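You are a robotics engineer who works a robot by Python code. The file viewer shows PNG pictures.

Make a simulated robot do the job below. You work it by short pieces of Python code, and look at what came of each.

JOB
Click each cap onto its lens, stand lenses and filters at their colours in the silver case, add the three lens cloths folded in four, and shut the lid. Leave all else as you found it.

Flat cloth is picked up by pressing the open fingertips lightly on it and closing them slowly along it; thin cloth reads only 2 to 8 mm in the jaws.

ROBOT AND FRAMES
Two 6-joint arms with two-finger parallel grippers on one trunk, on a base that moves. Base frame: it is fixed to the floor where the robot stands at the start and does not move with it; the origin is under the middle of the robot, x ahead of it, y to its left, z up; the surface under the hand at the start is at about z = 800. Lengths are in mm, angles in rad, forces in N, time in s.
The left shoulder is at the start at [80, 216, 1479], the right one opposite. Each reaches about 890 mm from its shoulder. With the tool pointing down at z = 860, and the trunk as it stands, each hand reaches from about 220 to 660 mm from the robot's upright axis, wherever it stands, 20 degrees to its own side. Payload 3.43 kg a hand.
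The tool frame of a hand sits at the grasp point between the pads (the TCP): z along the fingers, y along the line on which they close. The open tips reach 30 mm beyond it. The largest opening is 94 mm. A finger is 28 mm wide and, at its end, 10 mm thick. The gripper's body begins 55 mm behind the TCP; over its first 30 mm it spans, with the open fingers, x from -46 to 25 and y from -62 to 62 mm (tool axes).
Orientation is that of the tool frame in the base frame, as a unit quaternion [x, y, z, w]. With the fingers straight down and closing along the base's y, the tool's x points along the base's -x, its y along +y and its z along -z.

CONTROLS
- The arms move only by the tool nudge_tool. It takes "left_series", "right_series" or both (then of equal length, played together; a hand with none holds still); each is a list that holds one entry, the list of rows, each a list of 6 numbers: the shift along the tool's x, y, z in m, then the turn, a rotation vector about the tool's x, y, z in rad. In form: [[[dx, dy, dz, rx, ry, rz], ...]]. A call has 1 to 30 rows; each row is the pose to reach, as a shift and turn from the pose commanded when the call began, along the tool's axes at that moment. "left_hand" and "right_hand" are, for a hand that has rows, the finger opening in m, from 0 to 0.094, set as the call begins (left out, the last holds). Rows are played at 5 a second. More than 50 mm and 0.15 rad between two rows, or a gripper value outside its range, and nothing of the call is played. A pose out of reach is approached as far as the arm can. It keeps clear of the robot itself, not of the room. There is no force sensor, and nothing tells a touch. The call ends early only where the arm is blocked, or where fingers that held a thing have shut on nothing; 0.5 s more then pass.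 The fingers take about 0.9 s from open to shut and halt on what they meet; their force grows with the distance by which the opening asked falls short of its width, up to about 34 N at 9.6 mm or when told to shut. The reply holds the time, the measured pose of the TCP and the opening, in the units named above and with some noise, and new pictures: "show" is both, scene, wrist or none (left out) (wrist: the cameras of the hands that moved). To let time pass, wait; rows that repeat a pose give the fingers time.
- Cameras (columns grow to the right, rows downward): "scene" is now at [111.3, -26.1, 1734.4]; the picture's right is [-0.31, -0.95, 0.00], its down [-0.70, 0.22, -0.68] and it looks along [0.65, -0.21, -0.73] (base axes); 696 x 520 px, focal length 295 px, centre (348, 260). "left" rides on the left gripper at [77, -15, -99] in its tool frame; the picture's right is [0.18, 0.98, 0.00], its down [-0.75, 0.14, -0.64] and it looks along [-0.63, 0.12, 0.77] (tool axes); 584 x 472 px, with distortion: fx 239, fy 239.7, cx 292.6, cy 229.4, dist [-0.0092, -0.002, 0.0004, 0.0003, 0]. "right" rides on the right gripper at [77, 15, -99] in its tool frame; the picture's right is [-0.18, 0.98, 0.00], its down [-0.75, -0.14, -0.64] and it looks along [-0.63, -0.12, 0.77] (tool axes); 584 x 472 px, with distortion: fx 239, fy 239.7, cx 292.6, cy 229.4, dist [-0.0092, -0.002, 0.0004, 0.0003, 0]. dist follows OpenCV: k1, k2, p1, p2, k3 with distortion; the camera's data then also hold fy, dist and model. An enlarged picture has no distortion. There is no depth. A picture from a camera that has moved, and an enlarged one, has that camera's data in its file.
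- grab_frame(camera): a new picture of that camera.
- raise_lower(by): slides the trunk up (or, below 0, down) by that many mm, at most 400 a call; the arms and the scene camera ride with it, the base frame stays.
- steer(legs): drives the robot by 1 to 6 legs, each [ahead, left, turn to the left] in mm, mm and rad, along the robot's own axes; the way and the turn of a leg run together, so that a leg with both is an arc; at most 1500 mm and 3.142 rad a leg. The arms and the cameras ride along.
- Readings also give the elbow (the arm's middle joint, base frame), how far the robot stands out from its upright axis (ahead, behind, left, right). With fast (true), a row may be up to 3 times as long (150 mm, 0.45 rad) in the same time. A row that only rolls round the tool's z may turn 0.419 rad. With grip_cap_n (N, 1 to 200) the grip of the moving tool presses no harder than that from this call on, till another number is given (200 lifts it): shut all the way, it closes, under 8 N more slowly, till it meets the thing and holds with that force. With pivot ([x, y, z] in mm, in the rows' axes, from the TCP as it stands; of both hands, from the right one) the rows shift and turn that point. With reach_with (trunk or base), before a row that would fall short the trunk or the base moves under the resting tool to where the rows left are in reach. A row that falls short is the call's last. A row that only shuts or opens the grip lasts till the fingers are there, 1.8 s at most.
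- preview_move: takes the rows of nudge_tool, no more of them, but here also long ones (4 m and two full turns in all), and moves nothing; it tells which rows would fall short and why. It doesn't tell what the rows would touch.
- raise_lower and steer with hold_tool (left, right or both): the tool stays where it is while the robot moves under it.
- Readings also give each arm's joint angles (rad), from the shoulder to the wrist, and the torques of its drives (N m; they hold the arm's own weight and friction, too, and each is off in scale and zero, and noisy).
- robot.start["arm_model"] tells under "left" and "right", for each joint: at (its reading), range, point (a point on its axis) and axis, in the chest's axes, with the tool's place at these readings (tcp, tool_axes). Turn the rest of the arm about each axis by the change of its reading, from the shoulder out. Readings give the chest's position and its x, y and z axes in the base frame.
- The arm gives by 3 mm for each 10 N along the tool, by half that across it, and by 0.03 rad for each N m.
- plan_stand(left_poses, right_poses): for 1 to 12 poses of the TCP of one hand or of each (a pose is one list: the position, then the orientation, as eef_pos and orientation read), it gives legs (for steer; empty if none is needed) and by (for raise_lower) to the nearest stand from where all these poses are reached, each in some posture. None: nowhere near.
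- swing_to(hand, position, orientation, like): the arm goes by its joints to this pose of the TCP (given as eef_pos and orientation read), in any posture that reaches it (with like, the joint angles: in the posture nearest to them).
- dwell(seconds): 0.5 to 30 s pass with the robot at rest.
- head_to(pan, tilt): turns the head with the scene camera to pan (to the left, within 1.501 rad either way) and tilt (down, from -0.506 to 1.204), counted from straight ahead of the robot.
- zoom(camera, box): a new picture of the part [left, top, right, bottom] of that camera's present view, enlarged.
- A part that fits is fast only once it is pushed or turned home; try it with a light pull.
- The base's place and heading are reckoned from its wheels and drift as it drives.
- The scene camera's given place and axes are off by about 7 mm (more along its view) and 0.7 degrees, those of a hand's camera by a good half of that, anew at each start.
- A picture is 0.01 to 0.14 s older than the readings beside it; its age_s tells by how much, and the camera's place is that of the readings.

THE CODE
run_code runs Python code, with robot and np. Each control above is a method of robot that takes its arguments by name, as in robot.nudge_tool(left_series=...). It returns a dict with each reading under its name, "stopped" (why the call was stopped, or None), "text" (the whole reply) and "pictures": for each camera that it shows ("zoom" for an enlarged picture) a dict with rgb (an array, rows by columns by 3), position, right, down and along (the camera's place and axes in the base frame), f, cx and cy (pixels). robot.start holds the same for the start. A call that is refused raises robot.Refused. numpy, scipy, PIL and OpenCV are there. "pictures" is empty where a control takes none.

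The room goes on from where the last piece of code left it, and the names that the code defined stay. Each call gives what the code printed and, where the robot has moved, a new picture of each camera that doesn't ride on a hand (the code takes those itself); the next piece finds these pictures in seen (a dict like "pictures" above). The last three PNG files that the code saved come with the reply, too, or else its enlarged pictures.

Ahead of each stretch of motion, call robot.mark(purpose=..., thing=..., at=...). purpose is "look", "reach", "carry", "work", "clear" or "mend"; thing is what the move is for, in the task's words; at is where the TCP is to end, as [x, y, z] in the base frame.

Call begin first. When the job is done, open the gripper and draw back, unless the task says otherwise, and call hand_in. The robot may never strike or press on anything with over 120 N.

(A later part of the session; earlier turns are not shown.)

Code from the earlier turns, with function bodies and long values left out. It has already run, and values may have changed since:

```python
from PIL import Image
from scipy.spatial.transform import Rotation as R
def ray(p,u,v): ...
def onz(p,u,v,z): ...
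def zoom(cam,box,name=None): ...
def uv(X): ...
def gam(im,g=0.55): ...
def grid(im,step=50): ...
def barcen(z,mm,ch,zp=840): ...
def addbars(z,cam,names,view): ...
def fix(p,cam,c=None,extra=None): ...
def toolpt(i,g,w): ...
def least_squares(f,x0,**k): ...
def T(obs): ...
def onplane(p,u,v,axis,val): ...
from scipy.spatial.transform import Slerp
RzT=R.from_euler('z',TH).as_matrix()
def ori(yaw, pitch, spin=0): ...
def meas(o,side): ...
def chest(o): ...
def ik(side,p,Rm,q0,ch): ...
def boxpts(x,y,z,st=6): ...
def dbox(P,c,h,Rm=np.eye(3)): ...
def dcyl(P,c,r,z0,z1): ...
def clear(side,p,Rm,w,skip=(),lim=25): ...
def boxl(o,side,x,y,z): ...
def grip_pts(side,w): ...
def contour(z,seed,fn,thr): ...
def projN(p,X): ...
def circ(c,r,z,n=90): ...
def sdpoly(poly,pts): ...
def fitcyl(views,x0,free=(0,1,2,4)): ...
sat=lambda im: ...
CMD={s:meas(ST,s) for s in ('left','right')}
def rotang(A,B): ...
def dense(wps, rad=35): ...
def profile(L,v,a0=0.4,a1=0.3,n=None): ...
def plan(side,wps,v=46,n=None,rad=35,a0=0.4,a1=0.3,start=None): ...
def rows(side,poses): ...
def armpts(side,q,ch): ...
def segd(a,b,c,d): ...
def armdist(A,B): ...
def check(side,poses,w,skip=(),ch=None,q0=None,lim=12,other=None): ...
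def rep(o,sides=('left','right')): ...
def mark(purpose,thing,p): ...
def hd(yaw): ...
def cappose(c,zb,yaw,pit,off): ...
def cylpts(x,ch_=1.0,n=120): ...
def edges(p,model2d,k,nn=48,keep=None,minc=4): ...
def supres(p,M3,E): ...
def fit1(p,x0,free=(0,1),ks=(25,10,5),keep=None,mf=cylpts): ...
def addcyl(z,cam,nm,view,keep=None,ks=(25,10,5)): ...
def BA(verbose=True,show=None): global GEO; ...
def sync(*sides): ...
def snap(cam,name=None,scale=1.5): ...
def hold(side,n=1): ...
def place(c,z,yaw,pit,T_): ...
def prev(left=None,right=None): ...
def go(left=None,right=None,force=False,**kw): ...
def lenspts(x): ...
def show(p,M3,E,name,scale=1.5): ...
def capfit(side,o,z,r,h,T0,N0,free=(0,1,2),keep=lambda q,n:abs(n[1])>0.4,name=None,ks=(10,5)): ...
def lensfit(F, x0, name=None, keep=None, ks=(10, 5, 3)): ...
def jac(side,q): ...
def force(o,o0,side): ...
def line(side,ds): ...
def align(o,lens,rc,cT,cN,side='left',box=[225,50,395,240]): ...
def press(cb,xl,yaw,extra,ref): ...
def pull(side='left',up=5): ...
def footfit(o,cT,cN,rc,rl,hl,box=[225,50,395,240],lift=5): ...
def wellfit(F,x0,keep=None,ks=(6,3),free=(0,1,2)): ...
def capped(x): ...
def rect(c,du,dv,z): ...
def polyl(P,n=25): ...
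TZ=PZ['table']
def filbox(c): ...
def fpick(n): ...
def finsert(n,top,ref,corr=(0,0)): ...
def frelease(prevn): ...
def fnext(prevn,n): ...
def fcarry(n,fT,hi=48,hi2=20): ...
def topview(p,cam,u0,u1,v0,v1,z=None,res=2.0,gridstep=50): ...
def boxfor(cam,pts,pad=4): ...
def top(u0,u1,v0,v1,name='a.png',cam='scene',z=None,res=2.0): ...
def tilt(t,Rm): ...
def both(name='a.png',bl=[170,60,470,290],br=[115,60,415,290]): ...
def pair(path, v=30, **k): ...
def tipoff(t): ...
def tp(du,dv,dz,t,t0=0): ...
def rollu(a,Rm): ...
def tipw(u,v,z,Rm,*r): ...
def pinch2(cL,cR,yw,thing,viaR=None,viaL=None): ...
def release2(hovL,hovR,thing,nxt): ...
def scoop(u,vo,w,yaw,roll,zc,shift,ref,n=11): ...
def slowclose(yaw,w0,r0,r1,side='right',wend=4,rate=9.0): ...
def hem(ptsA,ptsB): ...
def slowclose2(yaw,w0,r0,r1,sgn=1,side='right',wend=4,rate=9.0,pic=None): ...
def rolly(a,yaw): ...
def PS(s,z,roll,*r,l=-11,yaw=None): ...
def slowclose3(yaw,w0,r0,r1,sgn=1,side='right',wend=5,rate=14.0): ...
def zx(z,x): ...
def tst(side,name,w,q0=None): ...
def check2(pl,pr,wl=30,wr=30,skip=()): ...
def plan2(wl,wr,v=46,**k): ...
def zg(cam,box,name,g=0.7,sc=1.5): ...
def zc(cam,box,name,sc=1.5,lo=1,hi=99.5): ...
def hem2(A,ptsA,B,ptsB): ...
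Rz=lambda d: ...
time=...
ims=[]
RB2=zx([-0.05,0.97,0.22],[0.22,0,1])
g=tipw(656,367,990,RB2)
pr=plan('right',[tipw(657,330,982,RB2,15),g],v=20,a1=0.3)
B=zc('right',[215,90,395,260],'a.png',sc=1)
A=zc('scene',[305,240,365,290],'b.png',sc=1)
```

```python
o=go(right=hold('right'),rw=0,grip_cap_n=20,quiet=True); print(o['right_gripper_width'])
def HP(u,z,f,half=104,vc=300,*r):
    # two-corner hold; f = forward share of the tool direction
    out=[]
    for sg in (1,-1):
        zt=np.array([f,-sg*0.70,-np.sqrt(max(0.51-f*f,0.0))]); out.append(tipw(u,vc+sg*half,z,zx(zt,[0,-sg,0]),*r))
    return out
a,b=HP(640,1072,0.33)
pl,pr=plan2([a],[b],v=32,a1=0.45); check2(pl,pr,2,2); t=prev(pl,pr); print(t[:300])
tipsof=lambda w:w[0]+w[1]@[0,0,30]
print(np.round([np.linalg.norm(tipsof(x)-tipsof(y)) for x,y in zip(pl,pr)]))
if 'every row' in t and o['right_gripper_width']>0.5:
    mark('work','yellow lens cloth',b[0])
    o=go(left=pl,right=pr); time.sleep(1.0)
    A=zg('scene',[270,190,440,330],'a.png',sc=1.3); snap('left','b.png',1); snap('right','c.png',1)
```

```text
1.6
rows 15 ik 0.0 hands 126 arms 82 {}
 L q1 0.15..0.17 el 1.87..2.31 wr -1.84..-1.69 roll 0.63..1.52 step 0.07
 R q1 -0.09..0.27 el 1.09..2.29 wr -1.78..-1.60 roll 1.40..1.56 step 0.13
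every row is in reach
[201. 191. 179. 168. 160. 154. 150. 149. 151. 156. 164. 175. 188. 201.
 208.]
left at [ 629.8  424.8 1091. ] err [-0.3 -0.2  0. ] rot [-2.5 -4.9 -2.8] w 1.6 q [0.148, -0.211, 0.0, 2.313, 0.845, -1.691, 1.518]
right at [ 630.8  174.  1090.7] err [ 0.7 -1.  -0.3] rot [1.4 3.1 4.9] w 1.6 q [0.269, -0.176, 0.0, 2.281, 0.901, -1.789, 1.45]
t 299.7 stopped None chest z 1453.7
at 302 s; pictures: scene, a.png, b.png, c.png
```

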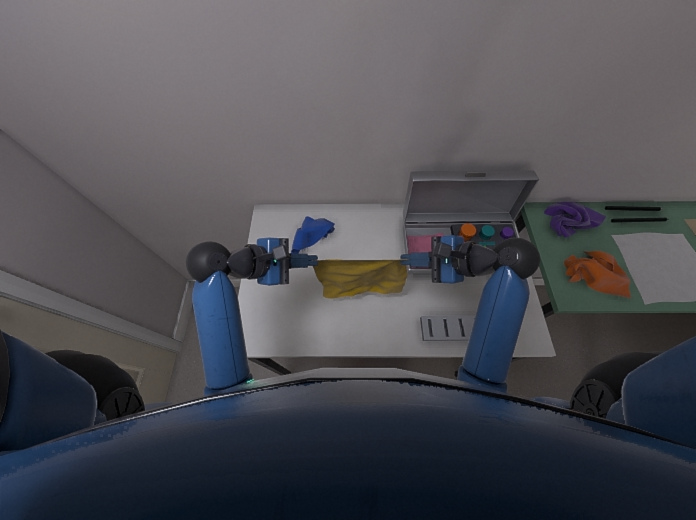

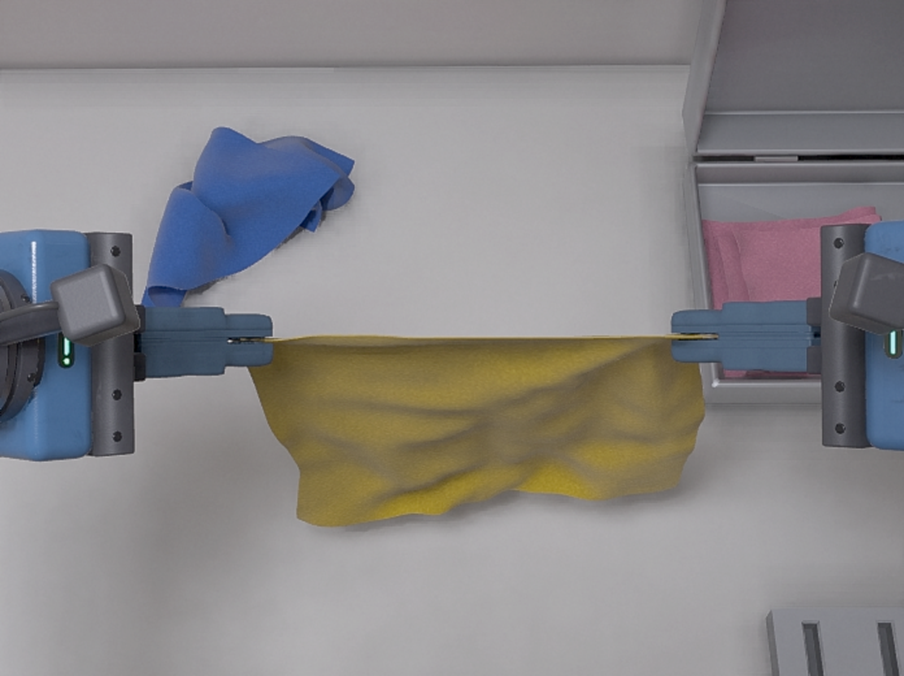

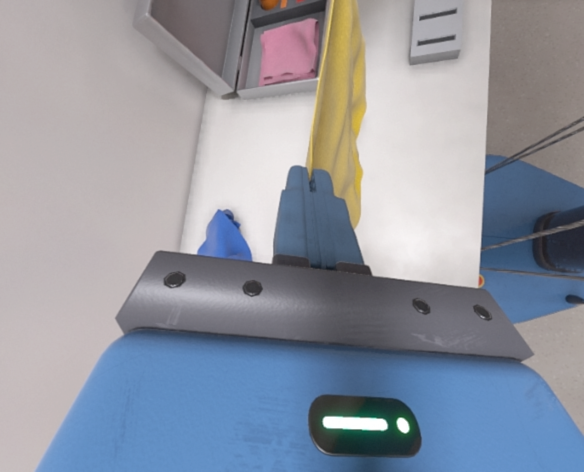

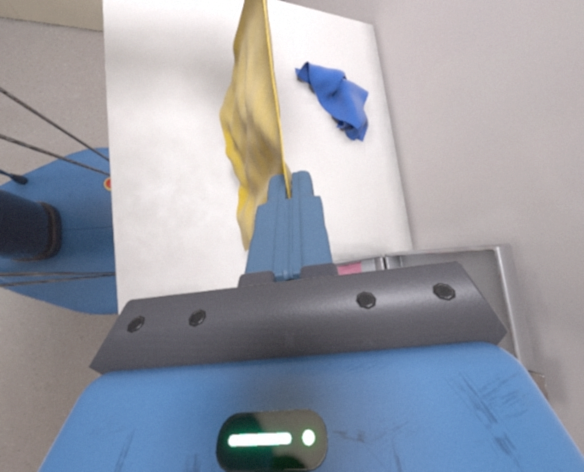

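```python
def LP(u,z,k,half=103,vc=305,*r,f0=0.1,yaw=0,uc=None):
    # k: 0 = hanging hold, 1 = laying hold
    out=[]
    for sg in (1,-1):
        Ra=zx([f0,-sg*0.70,-np.sqrt(0.51-f0*f0)],[0,-sg,0]); Rb=zx([0.45,-sg*0.45,-0.77],[-1,-sg,0])
        Rm=Slerp([0,1],R.from_matrix([Ra,Rb]))(k).as_matrix(); d=Rz(yaw)@[0,sg*half,0]
        out.append(tipw(u+d[0],vc+d[1],z,Rz(yaw)@Rm,*r))
    return out
W=[HP(640,1040,0.3,104,303,10),HP(662,1018,0.26,104,305,15),HP(730,950,0.15,104,305,20),HP(790,892,0.1,104,305)]
pl,pr=plan2([w[0] for w in W],[w[1] for w in W],v=24,a0=0.3,a1=0.25)
W2=[LP(752,890,0.25,103.5,305,25),LP(700,858,0.75,103,305)]
n=max(len(plan('left',[w[0] for w in W2],v=24,start=pl[-1],a0=0.25,a1=0.25)),8)
pl2=plan('left',[w[0] for w in W2],n=n,start=pl[-1],a0=0.25,a1=0.25); pr2=plan('right',[w[1] for w in W2],n=n,start=pr[-1],a0=0.25,a1=0.25)
check2(pl+pl2,pr+pr2,2,2); t=prev(pl+pl2,pr+pr2); print(t[:300],len(pl),len(pl2))
print(np.round([np.linalg.norm(tipsof(x)-tipsof(y)) for x,y in zip(pl+pl2,pr+pr2)]))
```

```text
rows 27 ik 0.0 hands 141 arms 126 {}
 L q1 -0.02..0.15 el 1.19..2.29 wr -1.69..-1.18 roll 0.87..1.51 step 0.13
 R q1 0.05..0.26 el 1.17..2.27 wr -1.77..-1.22 roll 0.79..1.44 step 0.13
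every row is in reach 13 14
[208. 208. 208. 208. 208. 208. 208. 208. 208. 208. 208. 208. 208. 208.
 208. 208. 207. 207. 207. 207. 207. 207. 207. 206. 206. 206. 206.]
at 302 s; pictures: scene
```

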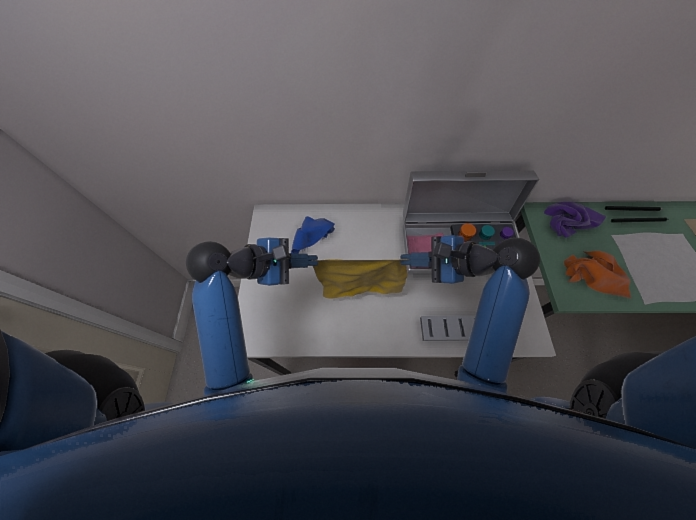

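```python
mark('work','yellow lens cloth',LP(660,818,1)[1][0])
o=go(left=pl,right=pr)
top(560,840,130,480,'a.png',res=2.5)
```

```text
left at [787.2 429.8 913.5] err [ 0.2 -0.2  0.3] rot [-1.  -2.8  2.8] w 1.6 q [0.094, 0.297, 0.0, 1.203, 0.789, -1.478, 1.358]
right at [787.7 179.6 912. ] err [ 0.7 -0.4 -1.2] rot [4.  2.9 2.6] w 1.6 q [0.138, 0.325, 0.0, 1.155, 0.791, -1.513, 1.306]
t 304.5 stopped None chest z 1453.7
at 305 s; pictures: scene, a.png
```

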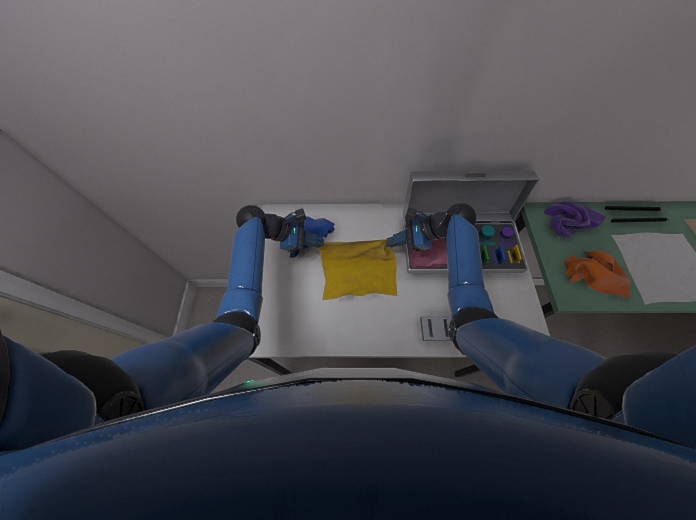

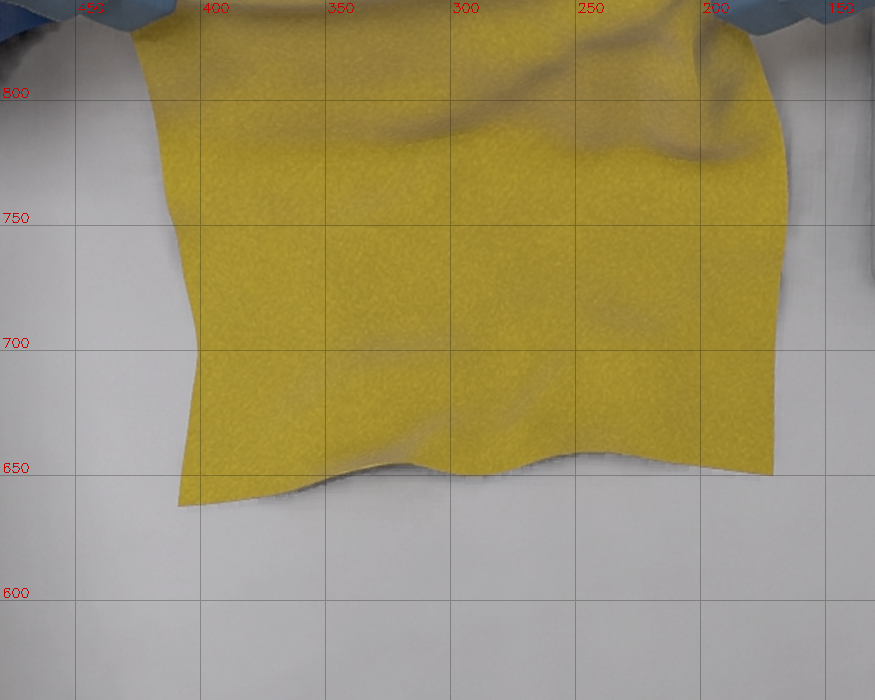

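```python
W2=[LP(752,888,0.25,103.5,299,25,yaw=1),LP(700,856,0.75,103,293,25,yaw=2.5),LP(661,816,1,103,291,yaw=2.9)]
pl,pr=plan2([w[0] for w in W2],[w[1] for w in W2],v=28,a0=0.25,a1=0.3)
check2(pl,pr,2,2)
o=go(left=pl,right=pr)
top(560,840,130,480,'a.png',res=2.5); both('b.png',[100,20,520,340],[64,20,484,340])
```

```text
rows 15 ik 0.0 hands 131 arms 123 {'lfinger-table': (9.3, 14), 'rfinger-table': (9.3, 14)}
 L q1 -0.16..0.09 el 1.22..1.69 wr -1.48..-0.83 roll 0.77..1.35 step 0.09
 R q1 0.09..0.14 el 1.19..1.63 wr -1.51..-1.03 roll 0.40..1.30 step 0.10
left at [641.4 407.1 839. ] err [-0.2  0.5 -0.1] rot [-2.  -1.6  1. ] w 1.6 q [-0.157, -0.29, 0.0, 1.662, 0.489, -0.824, 0.764]
right at [653.3 173.5 838.4] err [-0.1 -0.5 -0.7] rot [-0.8  4.7  1.5] w 1.6 q [0.093, -0.227, 0.0, 1.611, 0.641, -1.033, 0.4]
t 308.2 stopped None chest z 1453.7
at 308 s; pictures: scene, a.png, b.png
```

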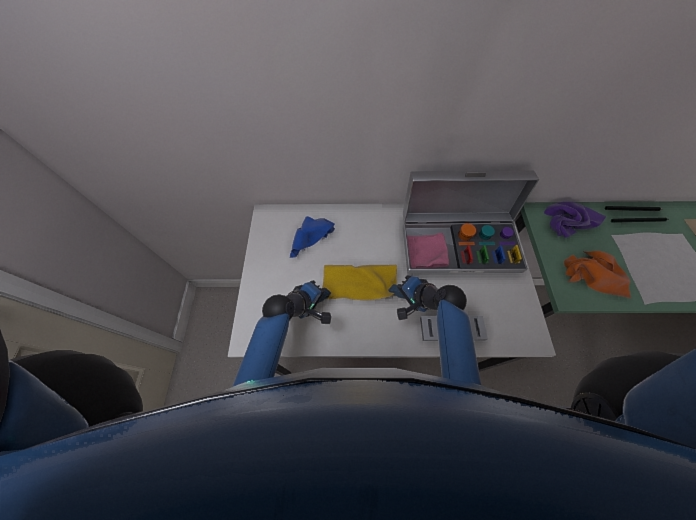

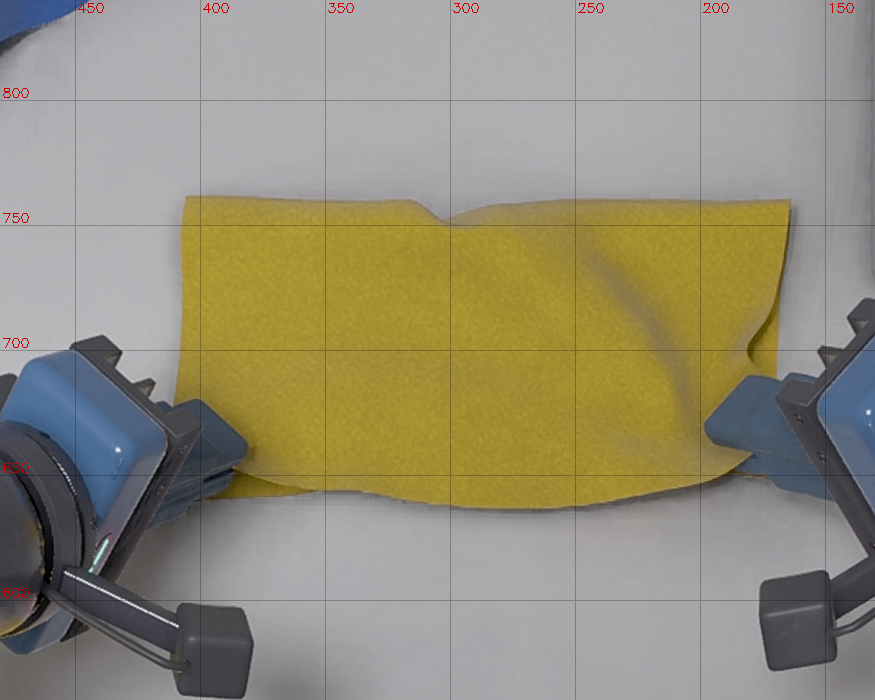

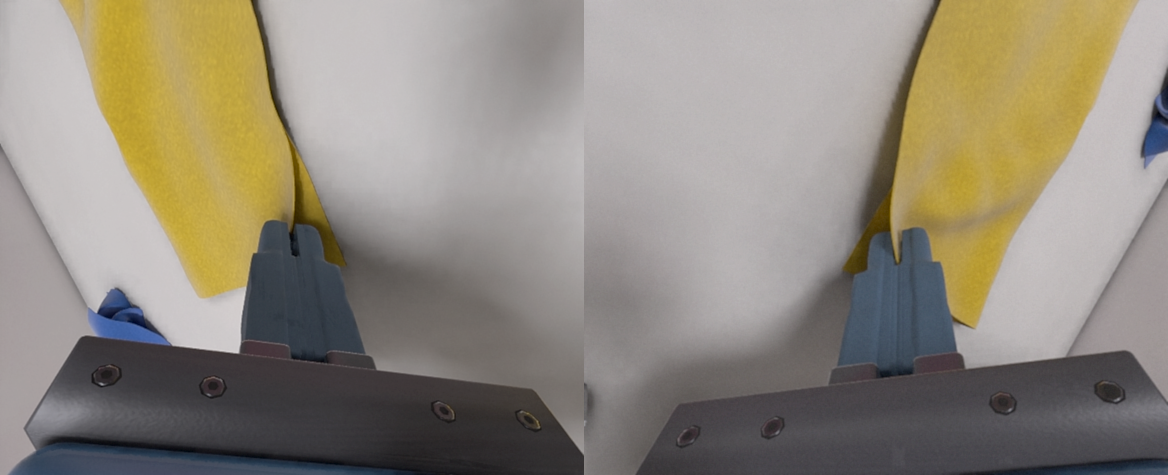

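```python
mark('clear','yellow lens cloth',CMD['right'][0]+[-16,-16,30])
o=go(left=hold('left'),right=hold('right'),lw=14,rw=14,grip_cap_n=200,quiet=True)
(pL,RL),(pR,RR)=CMD['left'],CMD['right']
wl=[(pL+RL@[0,0,-36],RL,12),tipw(690,470,880,rolly(-0.3,45),40),tipw(795,521,858,rolly(-0.03,45))]
wr=[(pR+RR@[0,0,-36],RR,12),tipw(676,172,866,rolly(0.2,-20),20),tipw(703,183,843,rolly(0.02,0))]
pl,pr=plan2(wl,wr,v=36,a0=0.5); check2(pl,pr,14,14)
mark('reach','yellow lens cloth',tipw(703,183,800,ori(0,0))[0])
o=go(left=pl,right=pr); Oref=o
top(560,840,130,480,'a.png',res=2.5); B=zg('right',[150,0,584,340],'b.png',sc=1.2)
```

```text
rows 12 ik 0.0 hands 145 arms 137 {}
 L q1 -0.14..-0.01 el 1.22..1.84 wr -1.57..-0.86 roll 0.76..0.84 step 0.14
 R q1 -0.20..0.14 el 1.49..1.77 wr -1.63..-1.08 roll 0.19..0.46 step 0.10
left at [795.5 521.8 888.8] err [1.1 0.1 0.8] rot [ 1.5 -0.2 -3. ] w 13.6 q [-0.009, 0.358, 0.0, 1.225, 0.021, -1.56, 0.799]
right at [703.  181.9 871.8] err [ 0.  -0.5 -1.2] rot [ 2.1  1.4 -1.3] w 13.6 q [-0.195, 0.127, 0.0, 1.491, 0.023, -1.614, 0.19]
t 311.9 stopped None chest z 1453.7
at 312 s; pictures: scene, a.png, b.png
```

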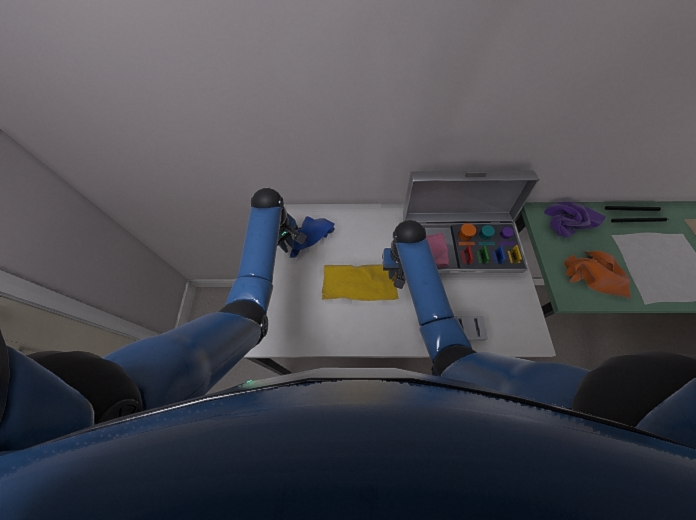

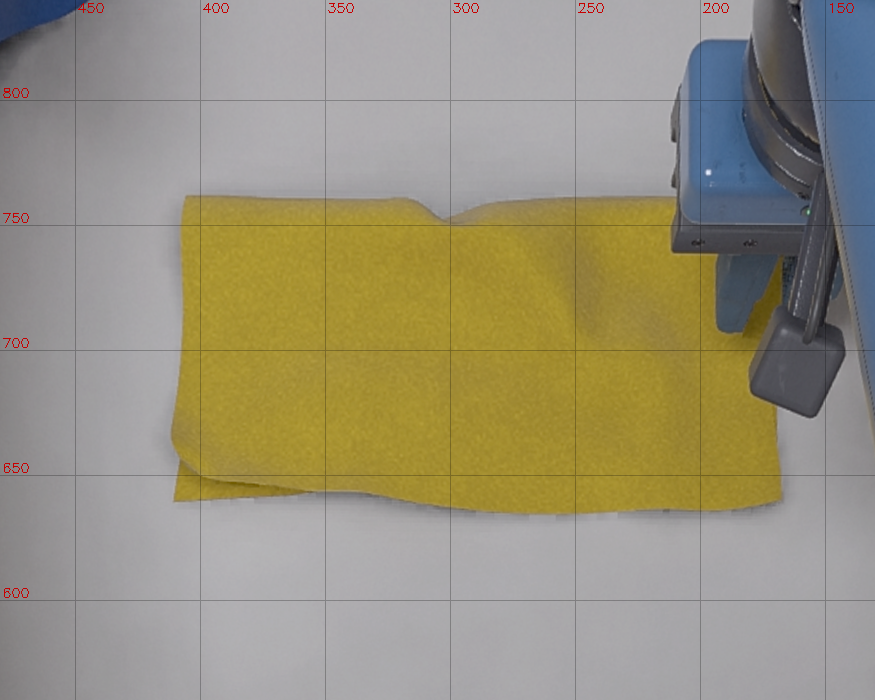

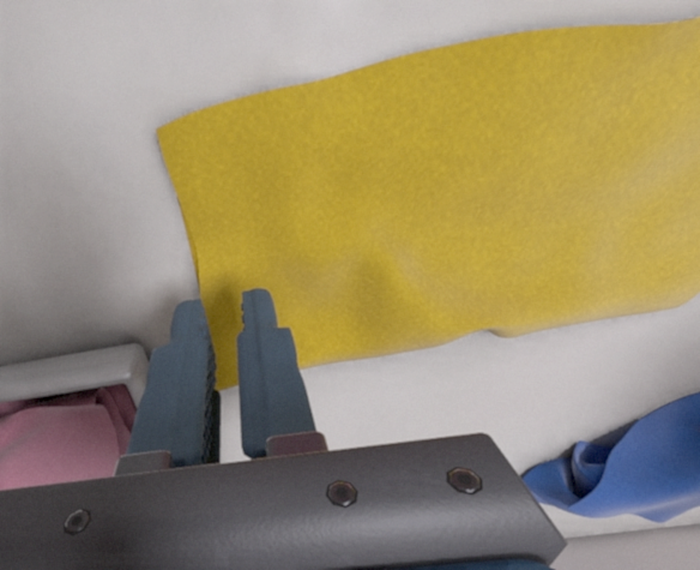

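```python
for p in [(157,129),(185,220),(197,280),(215,388)]: print(uv(onz(B,p[0]/1.2,p[1]/1.2,801.5)))
sync('right'); Rg=rolly(0.02,0); g=tipw(700,186,TZ+0.1,Rg)
o=go(right=plan('right',[tipw(700,186,822,Rg,8),g],v=11,a0=0.5,a1=0.22),rw=44,grip_cap_n=200); print(force(o,Oref,'right')[0],o['right_gripper_width'])
zoom('right',[160,10,560,310],'a.png')
```

```text
[638.4 169.  801.5]
[671.6 170.9 801.5]
[699.  169.6 801.5]
[766.6 164.2 801.5]
right at [700.  185.4 831.2] err [-0.  -0.   2.1] rot [ 2.1  1.4 -1.3] w 43.6 q [-0.204, 0.136, 0.0, 1.349, 0.023, -1.484, 0.197]
t 313.4 stopped None chest z 1453.8
[ 0.9 -1.5 -5.6] 43.6
at 313 s; pictures: scene, a.png
```

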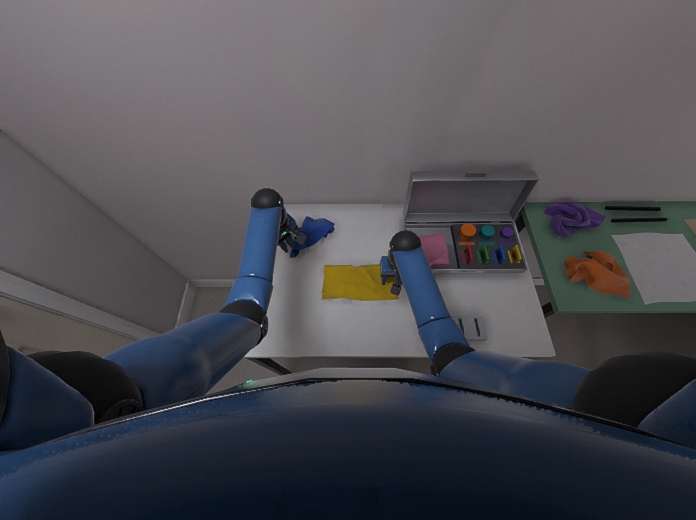

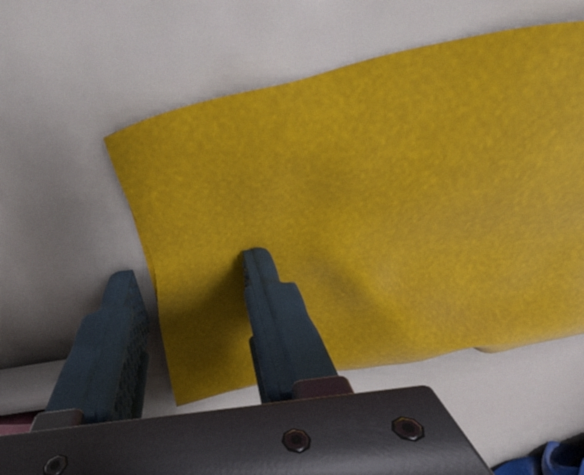

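```python
o=slowclose3(0,44,0.02,0.055,wend=4,rate=14)
zoom('right',[160,10,560,310],'a.png')
if o['right_gripper_width']<12:
    o=go(right=hold('right'),rw=0,grip_cap_n=20,quiet=True); print(o['right_gripper_width'])
    zg('right',[200,60,420,260],'b.png',sc=1)
```

```text
w 3.2 z 831.6 316.4
2.8
at 317 s; pictures: scene, a.png, b.png
```

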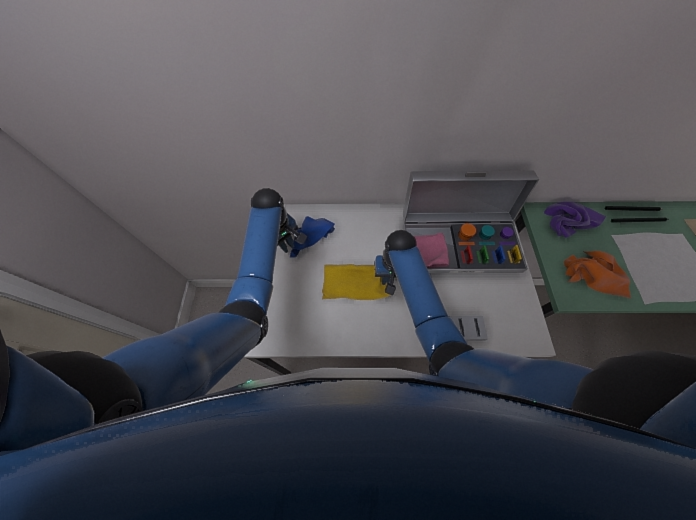

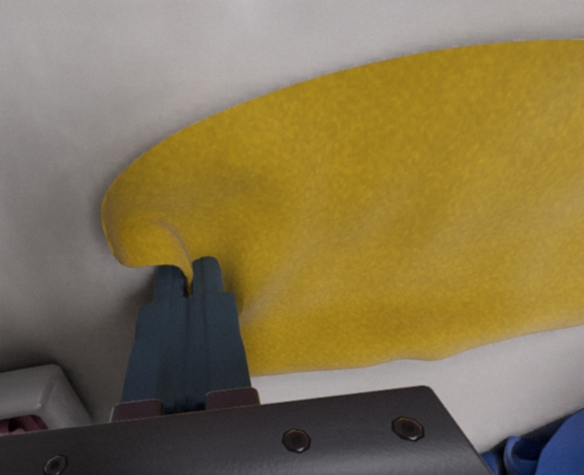

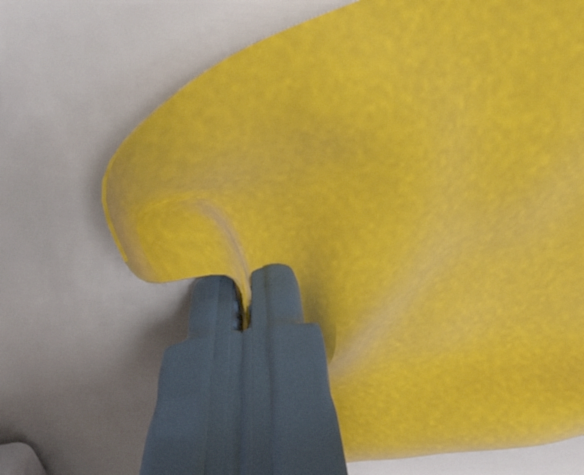

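```python
mark('carry','yellow lens cloth',np.array([815,100,848.]))
p0,R0=CMD['right']; t0=tipsof(CMD['right'])
pr=plan('right',[tipw(t0[0],t0[1]+3,825,rolly(0.08,0),10),tipw(t0[0]+6,t0[1]+14,880,rolly(0.25,0))],v=26,a1=0.22)
o=go(right=pr); print(o['right_gripper_width'])
zg('right',[160,10,560,310],'a.png',sc=1); zg('scene',[315,235,425,320],'b.png',sc=1); zg('left',boxfor('left',[(u,v,z) for u in (620,780) for v in (180,300) for z in (800,890)]),'c.png',sc=1)
```

```text
right at [705.9 213.2 908.8] err [-0.1  0.7 -0.3] rot [ 0.7  6.3 -1. ] w 2.8 q [-0.157, 0.129, 0.0, 1.585, 0.25, -1.677, 0.183]
t 319.5 stopped None chest z 1453.7
2.8
at 320 s; pictures: scene, a.png, b.png, c.png
```

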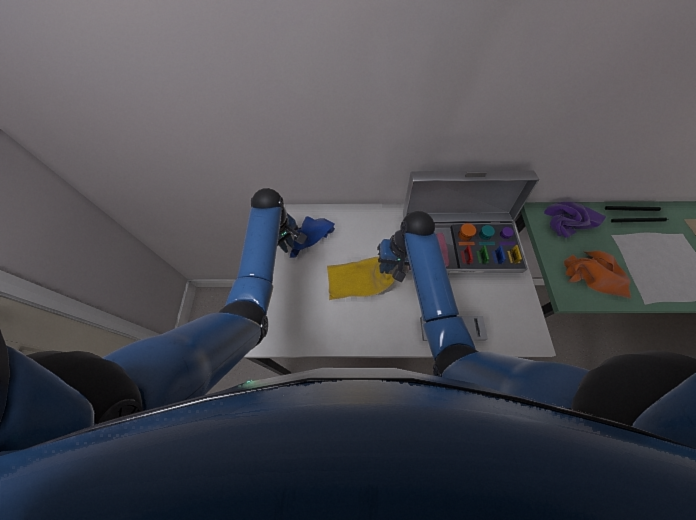

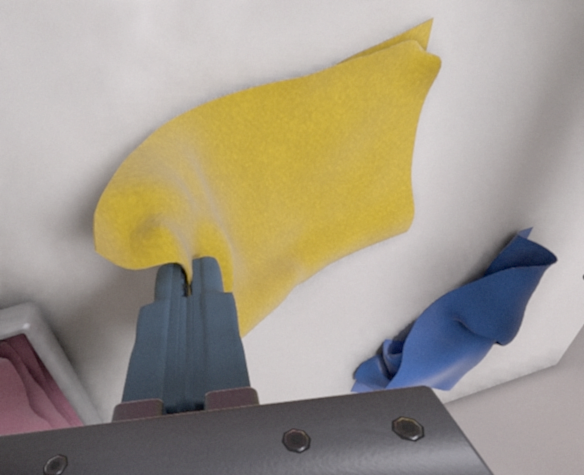

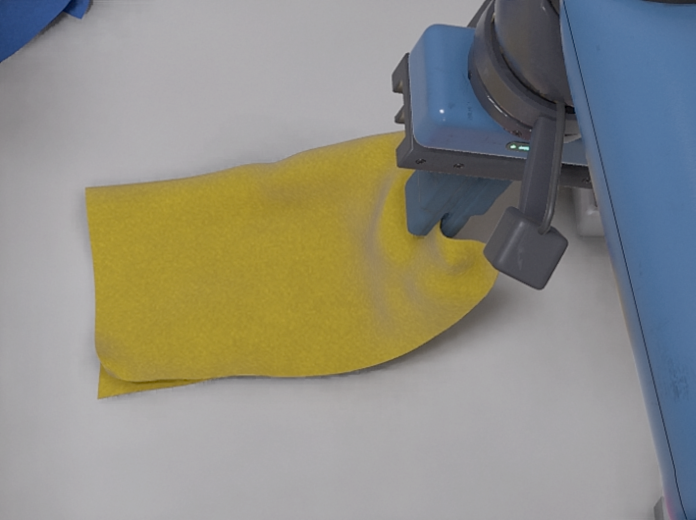

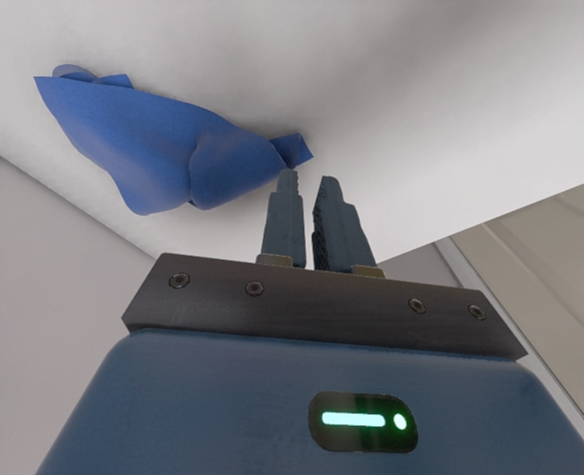

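```python
pr=plan('right',[tipw(725,235,975,rolly(0.7,0),40),tipw(775,190,1068,rolly(1.05,0),40),tipw(812,103,1066,rolly(1.05,0))],v=30,a0=0.3,a1=0.6)
check2(hold('left'),pr,14,3); t=prev(None,pr); print(t[:200])
if 'every row' in t:
    o=go(right=pr); print(o['right_gripper_width']); time.sleep(1.0)
    zg('right',[200,10,584,330],'a.png',sc=1); A=zg('scene',[370,170,490,290],'b.png',sc=1.3); zg('left',[0,0,200,160],'c.png',sc=1)
```

```text
rows 14 ik 0.0 hands 185 arms 207 {}
 L q1 -0.01..-0.01 el 1.23..1.23 wr -1.56..-1.56 roll 0.80..0.80 step 0.00
 R q1 -0.14..0.38 el 1.18..1.66 wr -1.99..-1.68 roll -0.04..0.17 step 0.10
every row is in reach
right at [ 812.7   77.3 1080.6] err [ 0.7  0.3 -0.3] rot [-3.5  2.   1.2] w 2.8 q [0.374, 0.559, 0.0, 1.185, 1.07, -1.986, -0.038]
t 322.7 stopped None chest z 1453.7
2.8
at 324 s; pictures: scene, a.png, b.png, c.png
```

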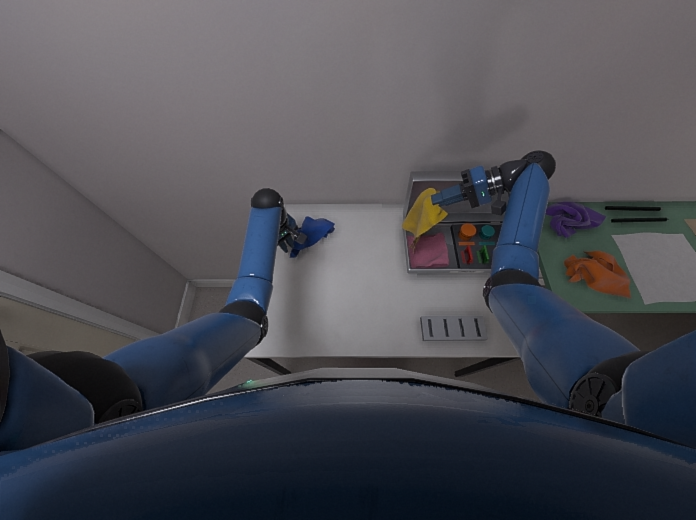

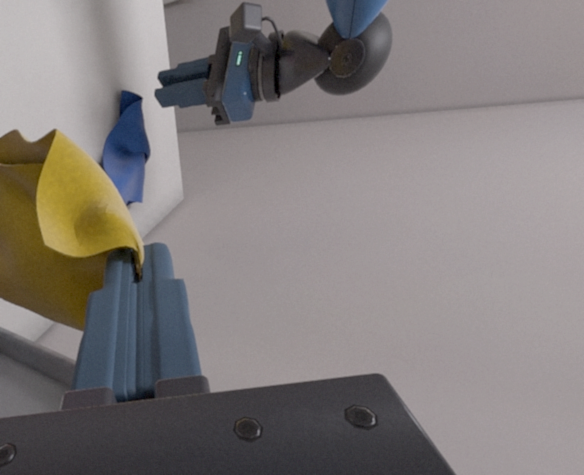

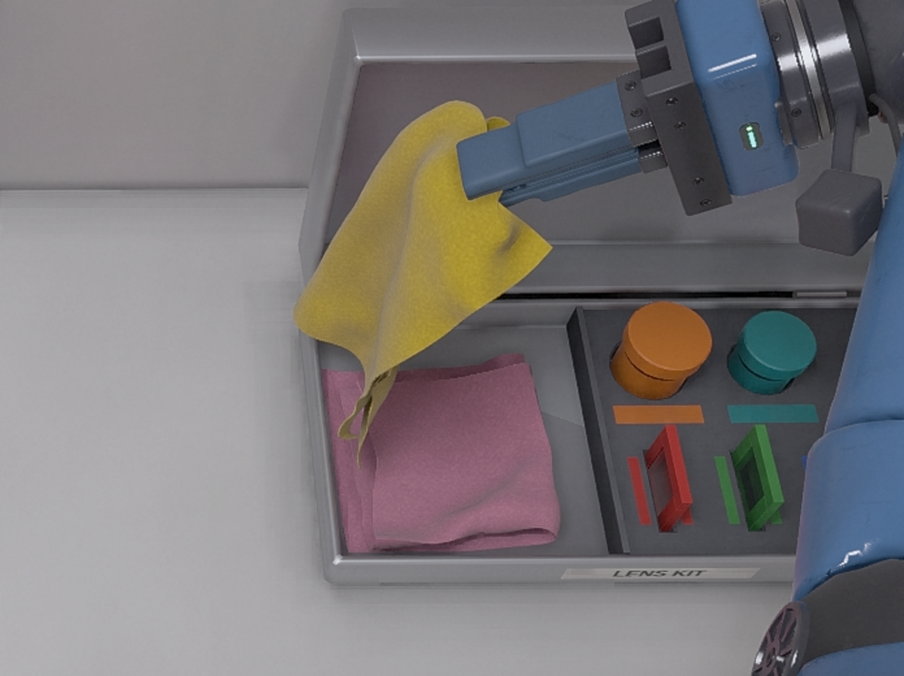

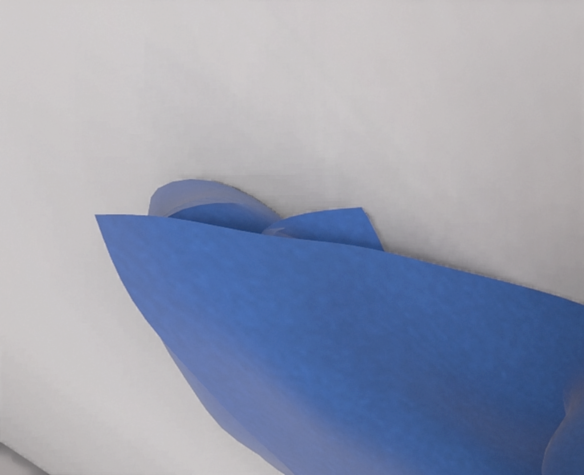

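```python
B=zg('right',[0,40,320,300],'a.png',sc=1.4); A=zg('scene',[390,180,460,270],'b.png',sc=1.4); snap('left','c.png',1)
```

```text
at 324 s; pictures: a.png, b.png, c.png
```

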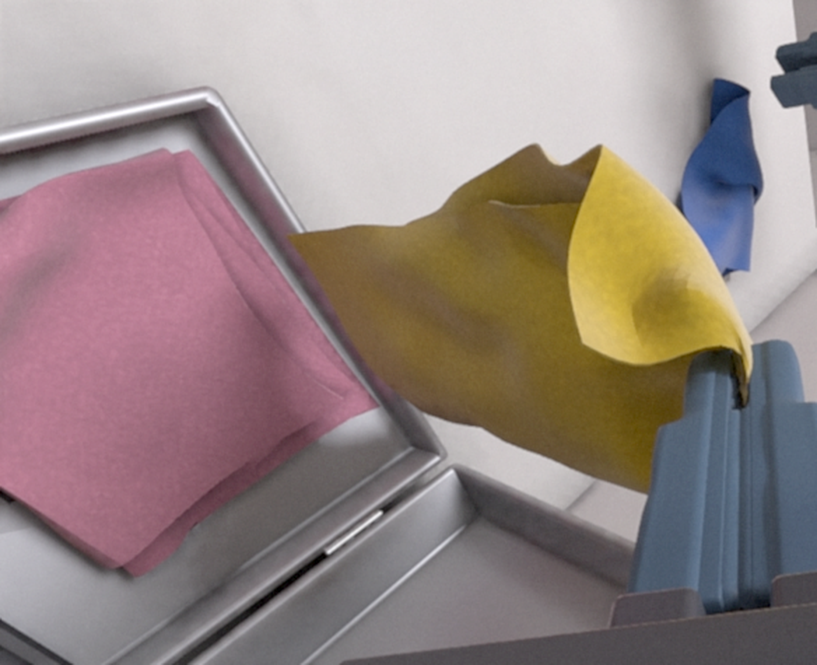

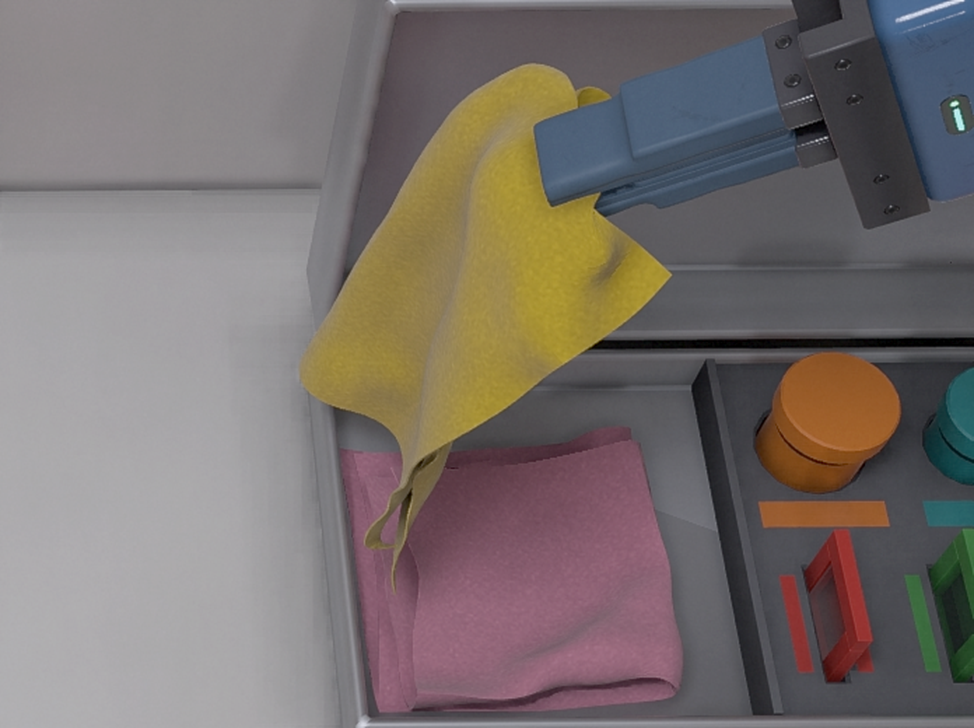

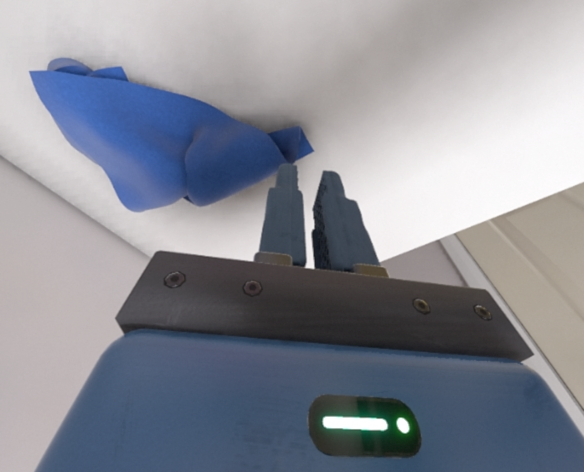

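```python
s=1/1.4
f=lambda P,x,y:(P,x*s,y*s)
print('low near',T([f(B,290,236),f(A,396,590)])); print('top near',T([f(B,582,343),f(A,671,273)])); print('bulge',T([f(B,600,147),f(A,415,458)]),T([f(B,535,145),f(A,366,543)]))
print('low far?',T([f(B,390,385),f(A,301,380)]))
for v in (100,115,130,145): 
    o_,d_=ray(B,390*s,385*s); o_=uv(o_); d_=RzT.T@d_; print(v,np.round(o_+d_*(v-o_[1])/d_[1]))
B3=zc('right',[130,80,290,210],'a.png',sc=1.4); A3=zc('scene',[402,225,428,258],'b.png',sc=1.2)
```

```text
low near (array([776.2, 116. , 852.1]), [0.6, 0.6])
top near (array([ 778.2,   67.1, 1059.3]), [0.1, 0.1])
bulge (array([755.6, 141.7, 999.9]), [8.1, 8.1]) (array([751.6, 152.9, 957.3]), [12.6, 12.6])
low far? (array([871.4, 135.3, 828.6]), [16.8, 16.8])
100 [830. 100. 894.]
115 [844. 115. 857.]
130 [859. 130. 819.]
145 [873. 145. 781.]
at 324 s; pictures: a.png, b.png
```

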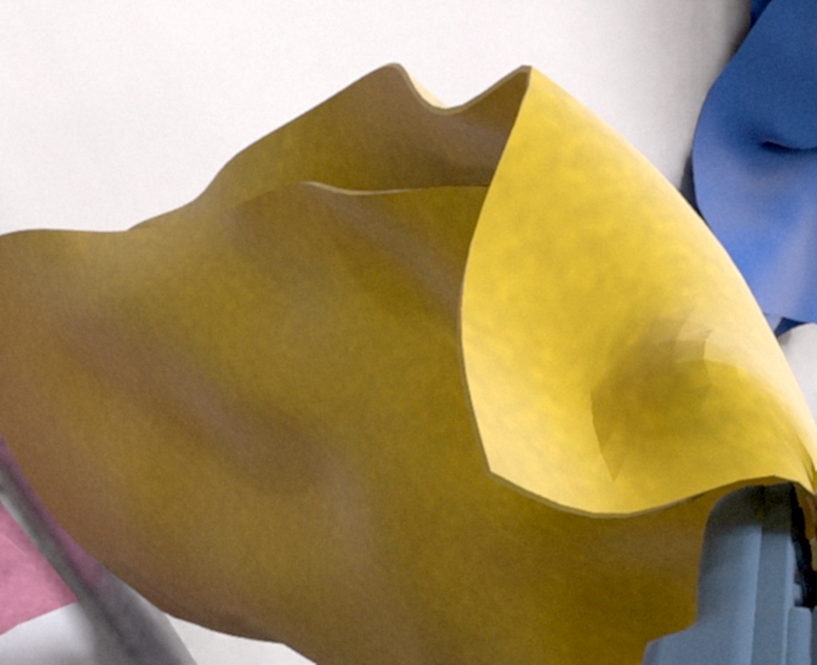

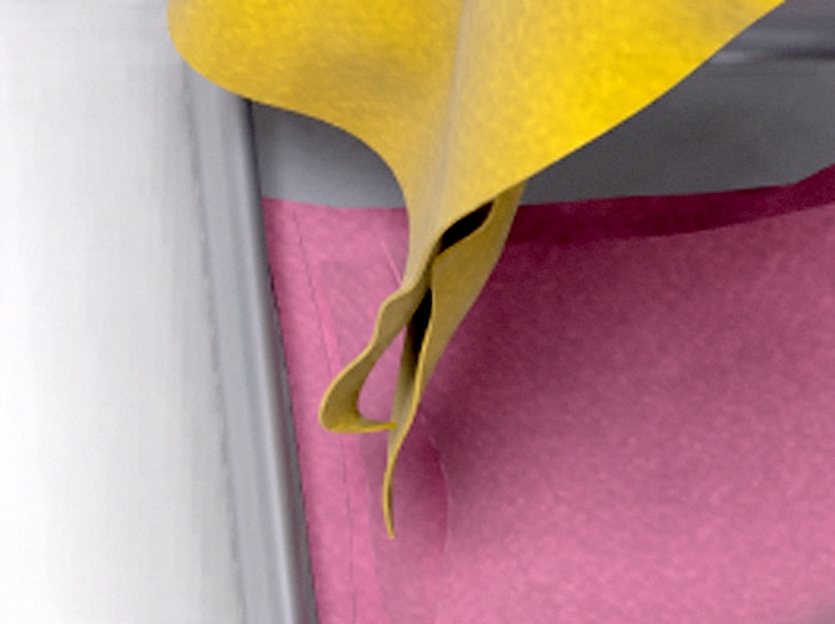

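```python
sil=[(290,236),(330,305),(360,355),(390,385),(430,412),(480,428),(560,458),(650,490)]
hem2(A,[(301*s,380*s),(315*s,400*s),(370*s,418*s),(400*s,450*s),(340*s,300*s),(400*s,180*s)],B,[(x*s,y*s) for x,y in sil]);
for z in (850,880,910): print(z,uv(onz(A,301*s,380*s,z)),uv(onz(B,480*s,428*s,z)),uv(onz(B,430*s,412*s,z)),uv(onz(B,390*s,385*s,z)))
```

```text
(215.0, 271.42857142857144) [322. 299.] [885.2 141.2 835.6] [0.2 0.2]
(225.0, 285.7142857142857) [310. 295.] [877.7 135.6 832.5] [0.3 0.3]
(264.2857142857143, 298.57142857142856) [291. 283.] [853.3 119.  856.1] [0. 0.]
(285.7142857142857, 321.42857142857144) [269. 265.] [833.3 110.4 863.8] [0.2 0.2]
(242.85714285714286, 214.28571428571428) [368. 315.] [883.5 135.3 896.6] [0.2 0.2]
(285.7142857142857, 128.57142857142858) [443. 343.] [881.5 126.4 974.9] [0.3 0.3]
850 [876.  144.3 850. ] [891.7 145.7 850. ] [868.4 126.9 850. ] [846.7 117.6 850. ]
880 [856.4 150.6 880. ] [875.6 130.9 880. ] [854.7 114.  880. ] [835.3 105.7 880. ]
910 [836.7 156.9 910. ] [859.5 116.1 910. ] [841.1 101.2 910. ] [823.8  93.8 910. ]
at 324 s; pictures: none, as the robot has not moved
```

```python
pr=plan('right',[tipw(797,82,1071,rolly(1.05,0),10),tipw(796,84,1034,rolly(0.98,0),12),tipw(800,58,998,rolly(0.75,0),20),tipw(806,12,946,rolly(0.4,0),20),tipw(810,-20,903,rolly(0.12,0))],v=22,a0=0.3,a1=0.25)
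check2(hold('left'),pr,14,3); t=prev(None,pr); print(t[:200])
if 'every row' in t:
    o=go(right=pr); print(o['right_gripper_width'])
    B=zg('right',[180,10,584,330],'a.png',sc=1.2); top(700,930,-80,170,'b.png',z=812,res=3.5)
```

```text
rows 19 ik 4.1 hands 335 arms 311 {}
 L q1 -0.01..-0.01 el 1.23..1.23 wr -1.56..-1.56 roll 0.80..0.80 step 0.00
 R q1 0.28..0.42 el 1.15..1.22 wr -2.01..-1.67 roll -0.28..-0.04 step 0.07
right hand would fall short: row 2, 3 (row 2: joint 5 at its end (1 is at the shoulder); short by 5.0 mm and 0.0 rad; another posture of the arm reaches the last pose; with reach_with the robot looks
at 324 s; pictures: scene
```

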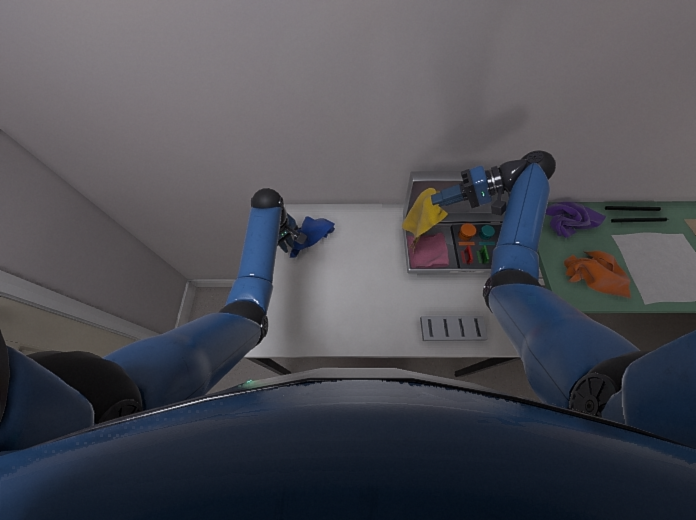

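```python
pr=plan('right',[tipw(797,84,1070,rolly(1.05,-6),10),tipw(796,85,1034,rolly(0.98,-6),12),tipw(800,58,998,rolly(0.75,-5),20),tipw(806,12,946,rolly(0.4,-2),20),tipw(810,-20,903,rolly(0.12,0))],v=22,a0=0.3,a1=0.25)
check2(hold('left'),pr,14,3); t=prev(None,pr); print(t[:200])
if 'every row' in t:
    o=go(right=pr); print(o['right_gripper_width'])
    B=zg('right',[180,10,584,330],'a.png',sc=1.2); top(700,930,-80,170,'b.png',z=812,res=3.5)
```

```text
rows 19 ik 0.0 hands 333 arms 311 {}
 L q1 -0.01..-0.01 el 1.23..1.23 wr -1.56..-1.56 roll 0.80..0.80 step 0.00
 R q1 0.28..0.43 el 1.15..1.32 wr -1.98..-1.67 roll -0.28..0.03 step 0.07
every row is in reach
right at [810.4 -22.9 932.6] err [ 0.4  0.6 -0.2] rot [1.1 2.4 0.5] w 2.8 q [0.283, 0.492, 0.0, 1.145, 0.115, -1.672, -0.281]
t 328.2 stopped None chest z 1453.7
2.8
at 328 s; pictures: scene, a.png, b.png
```

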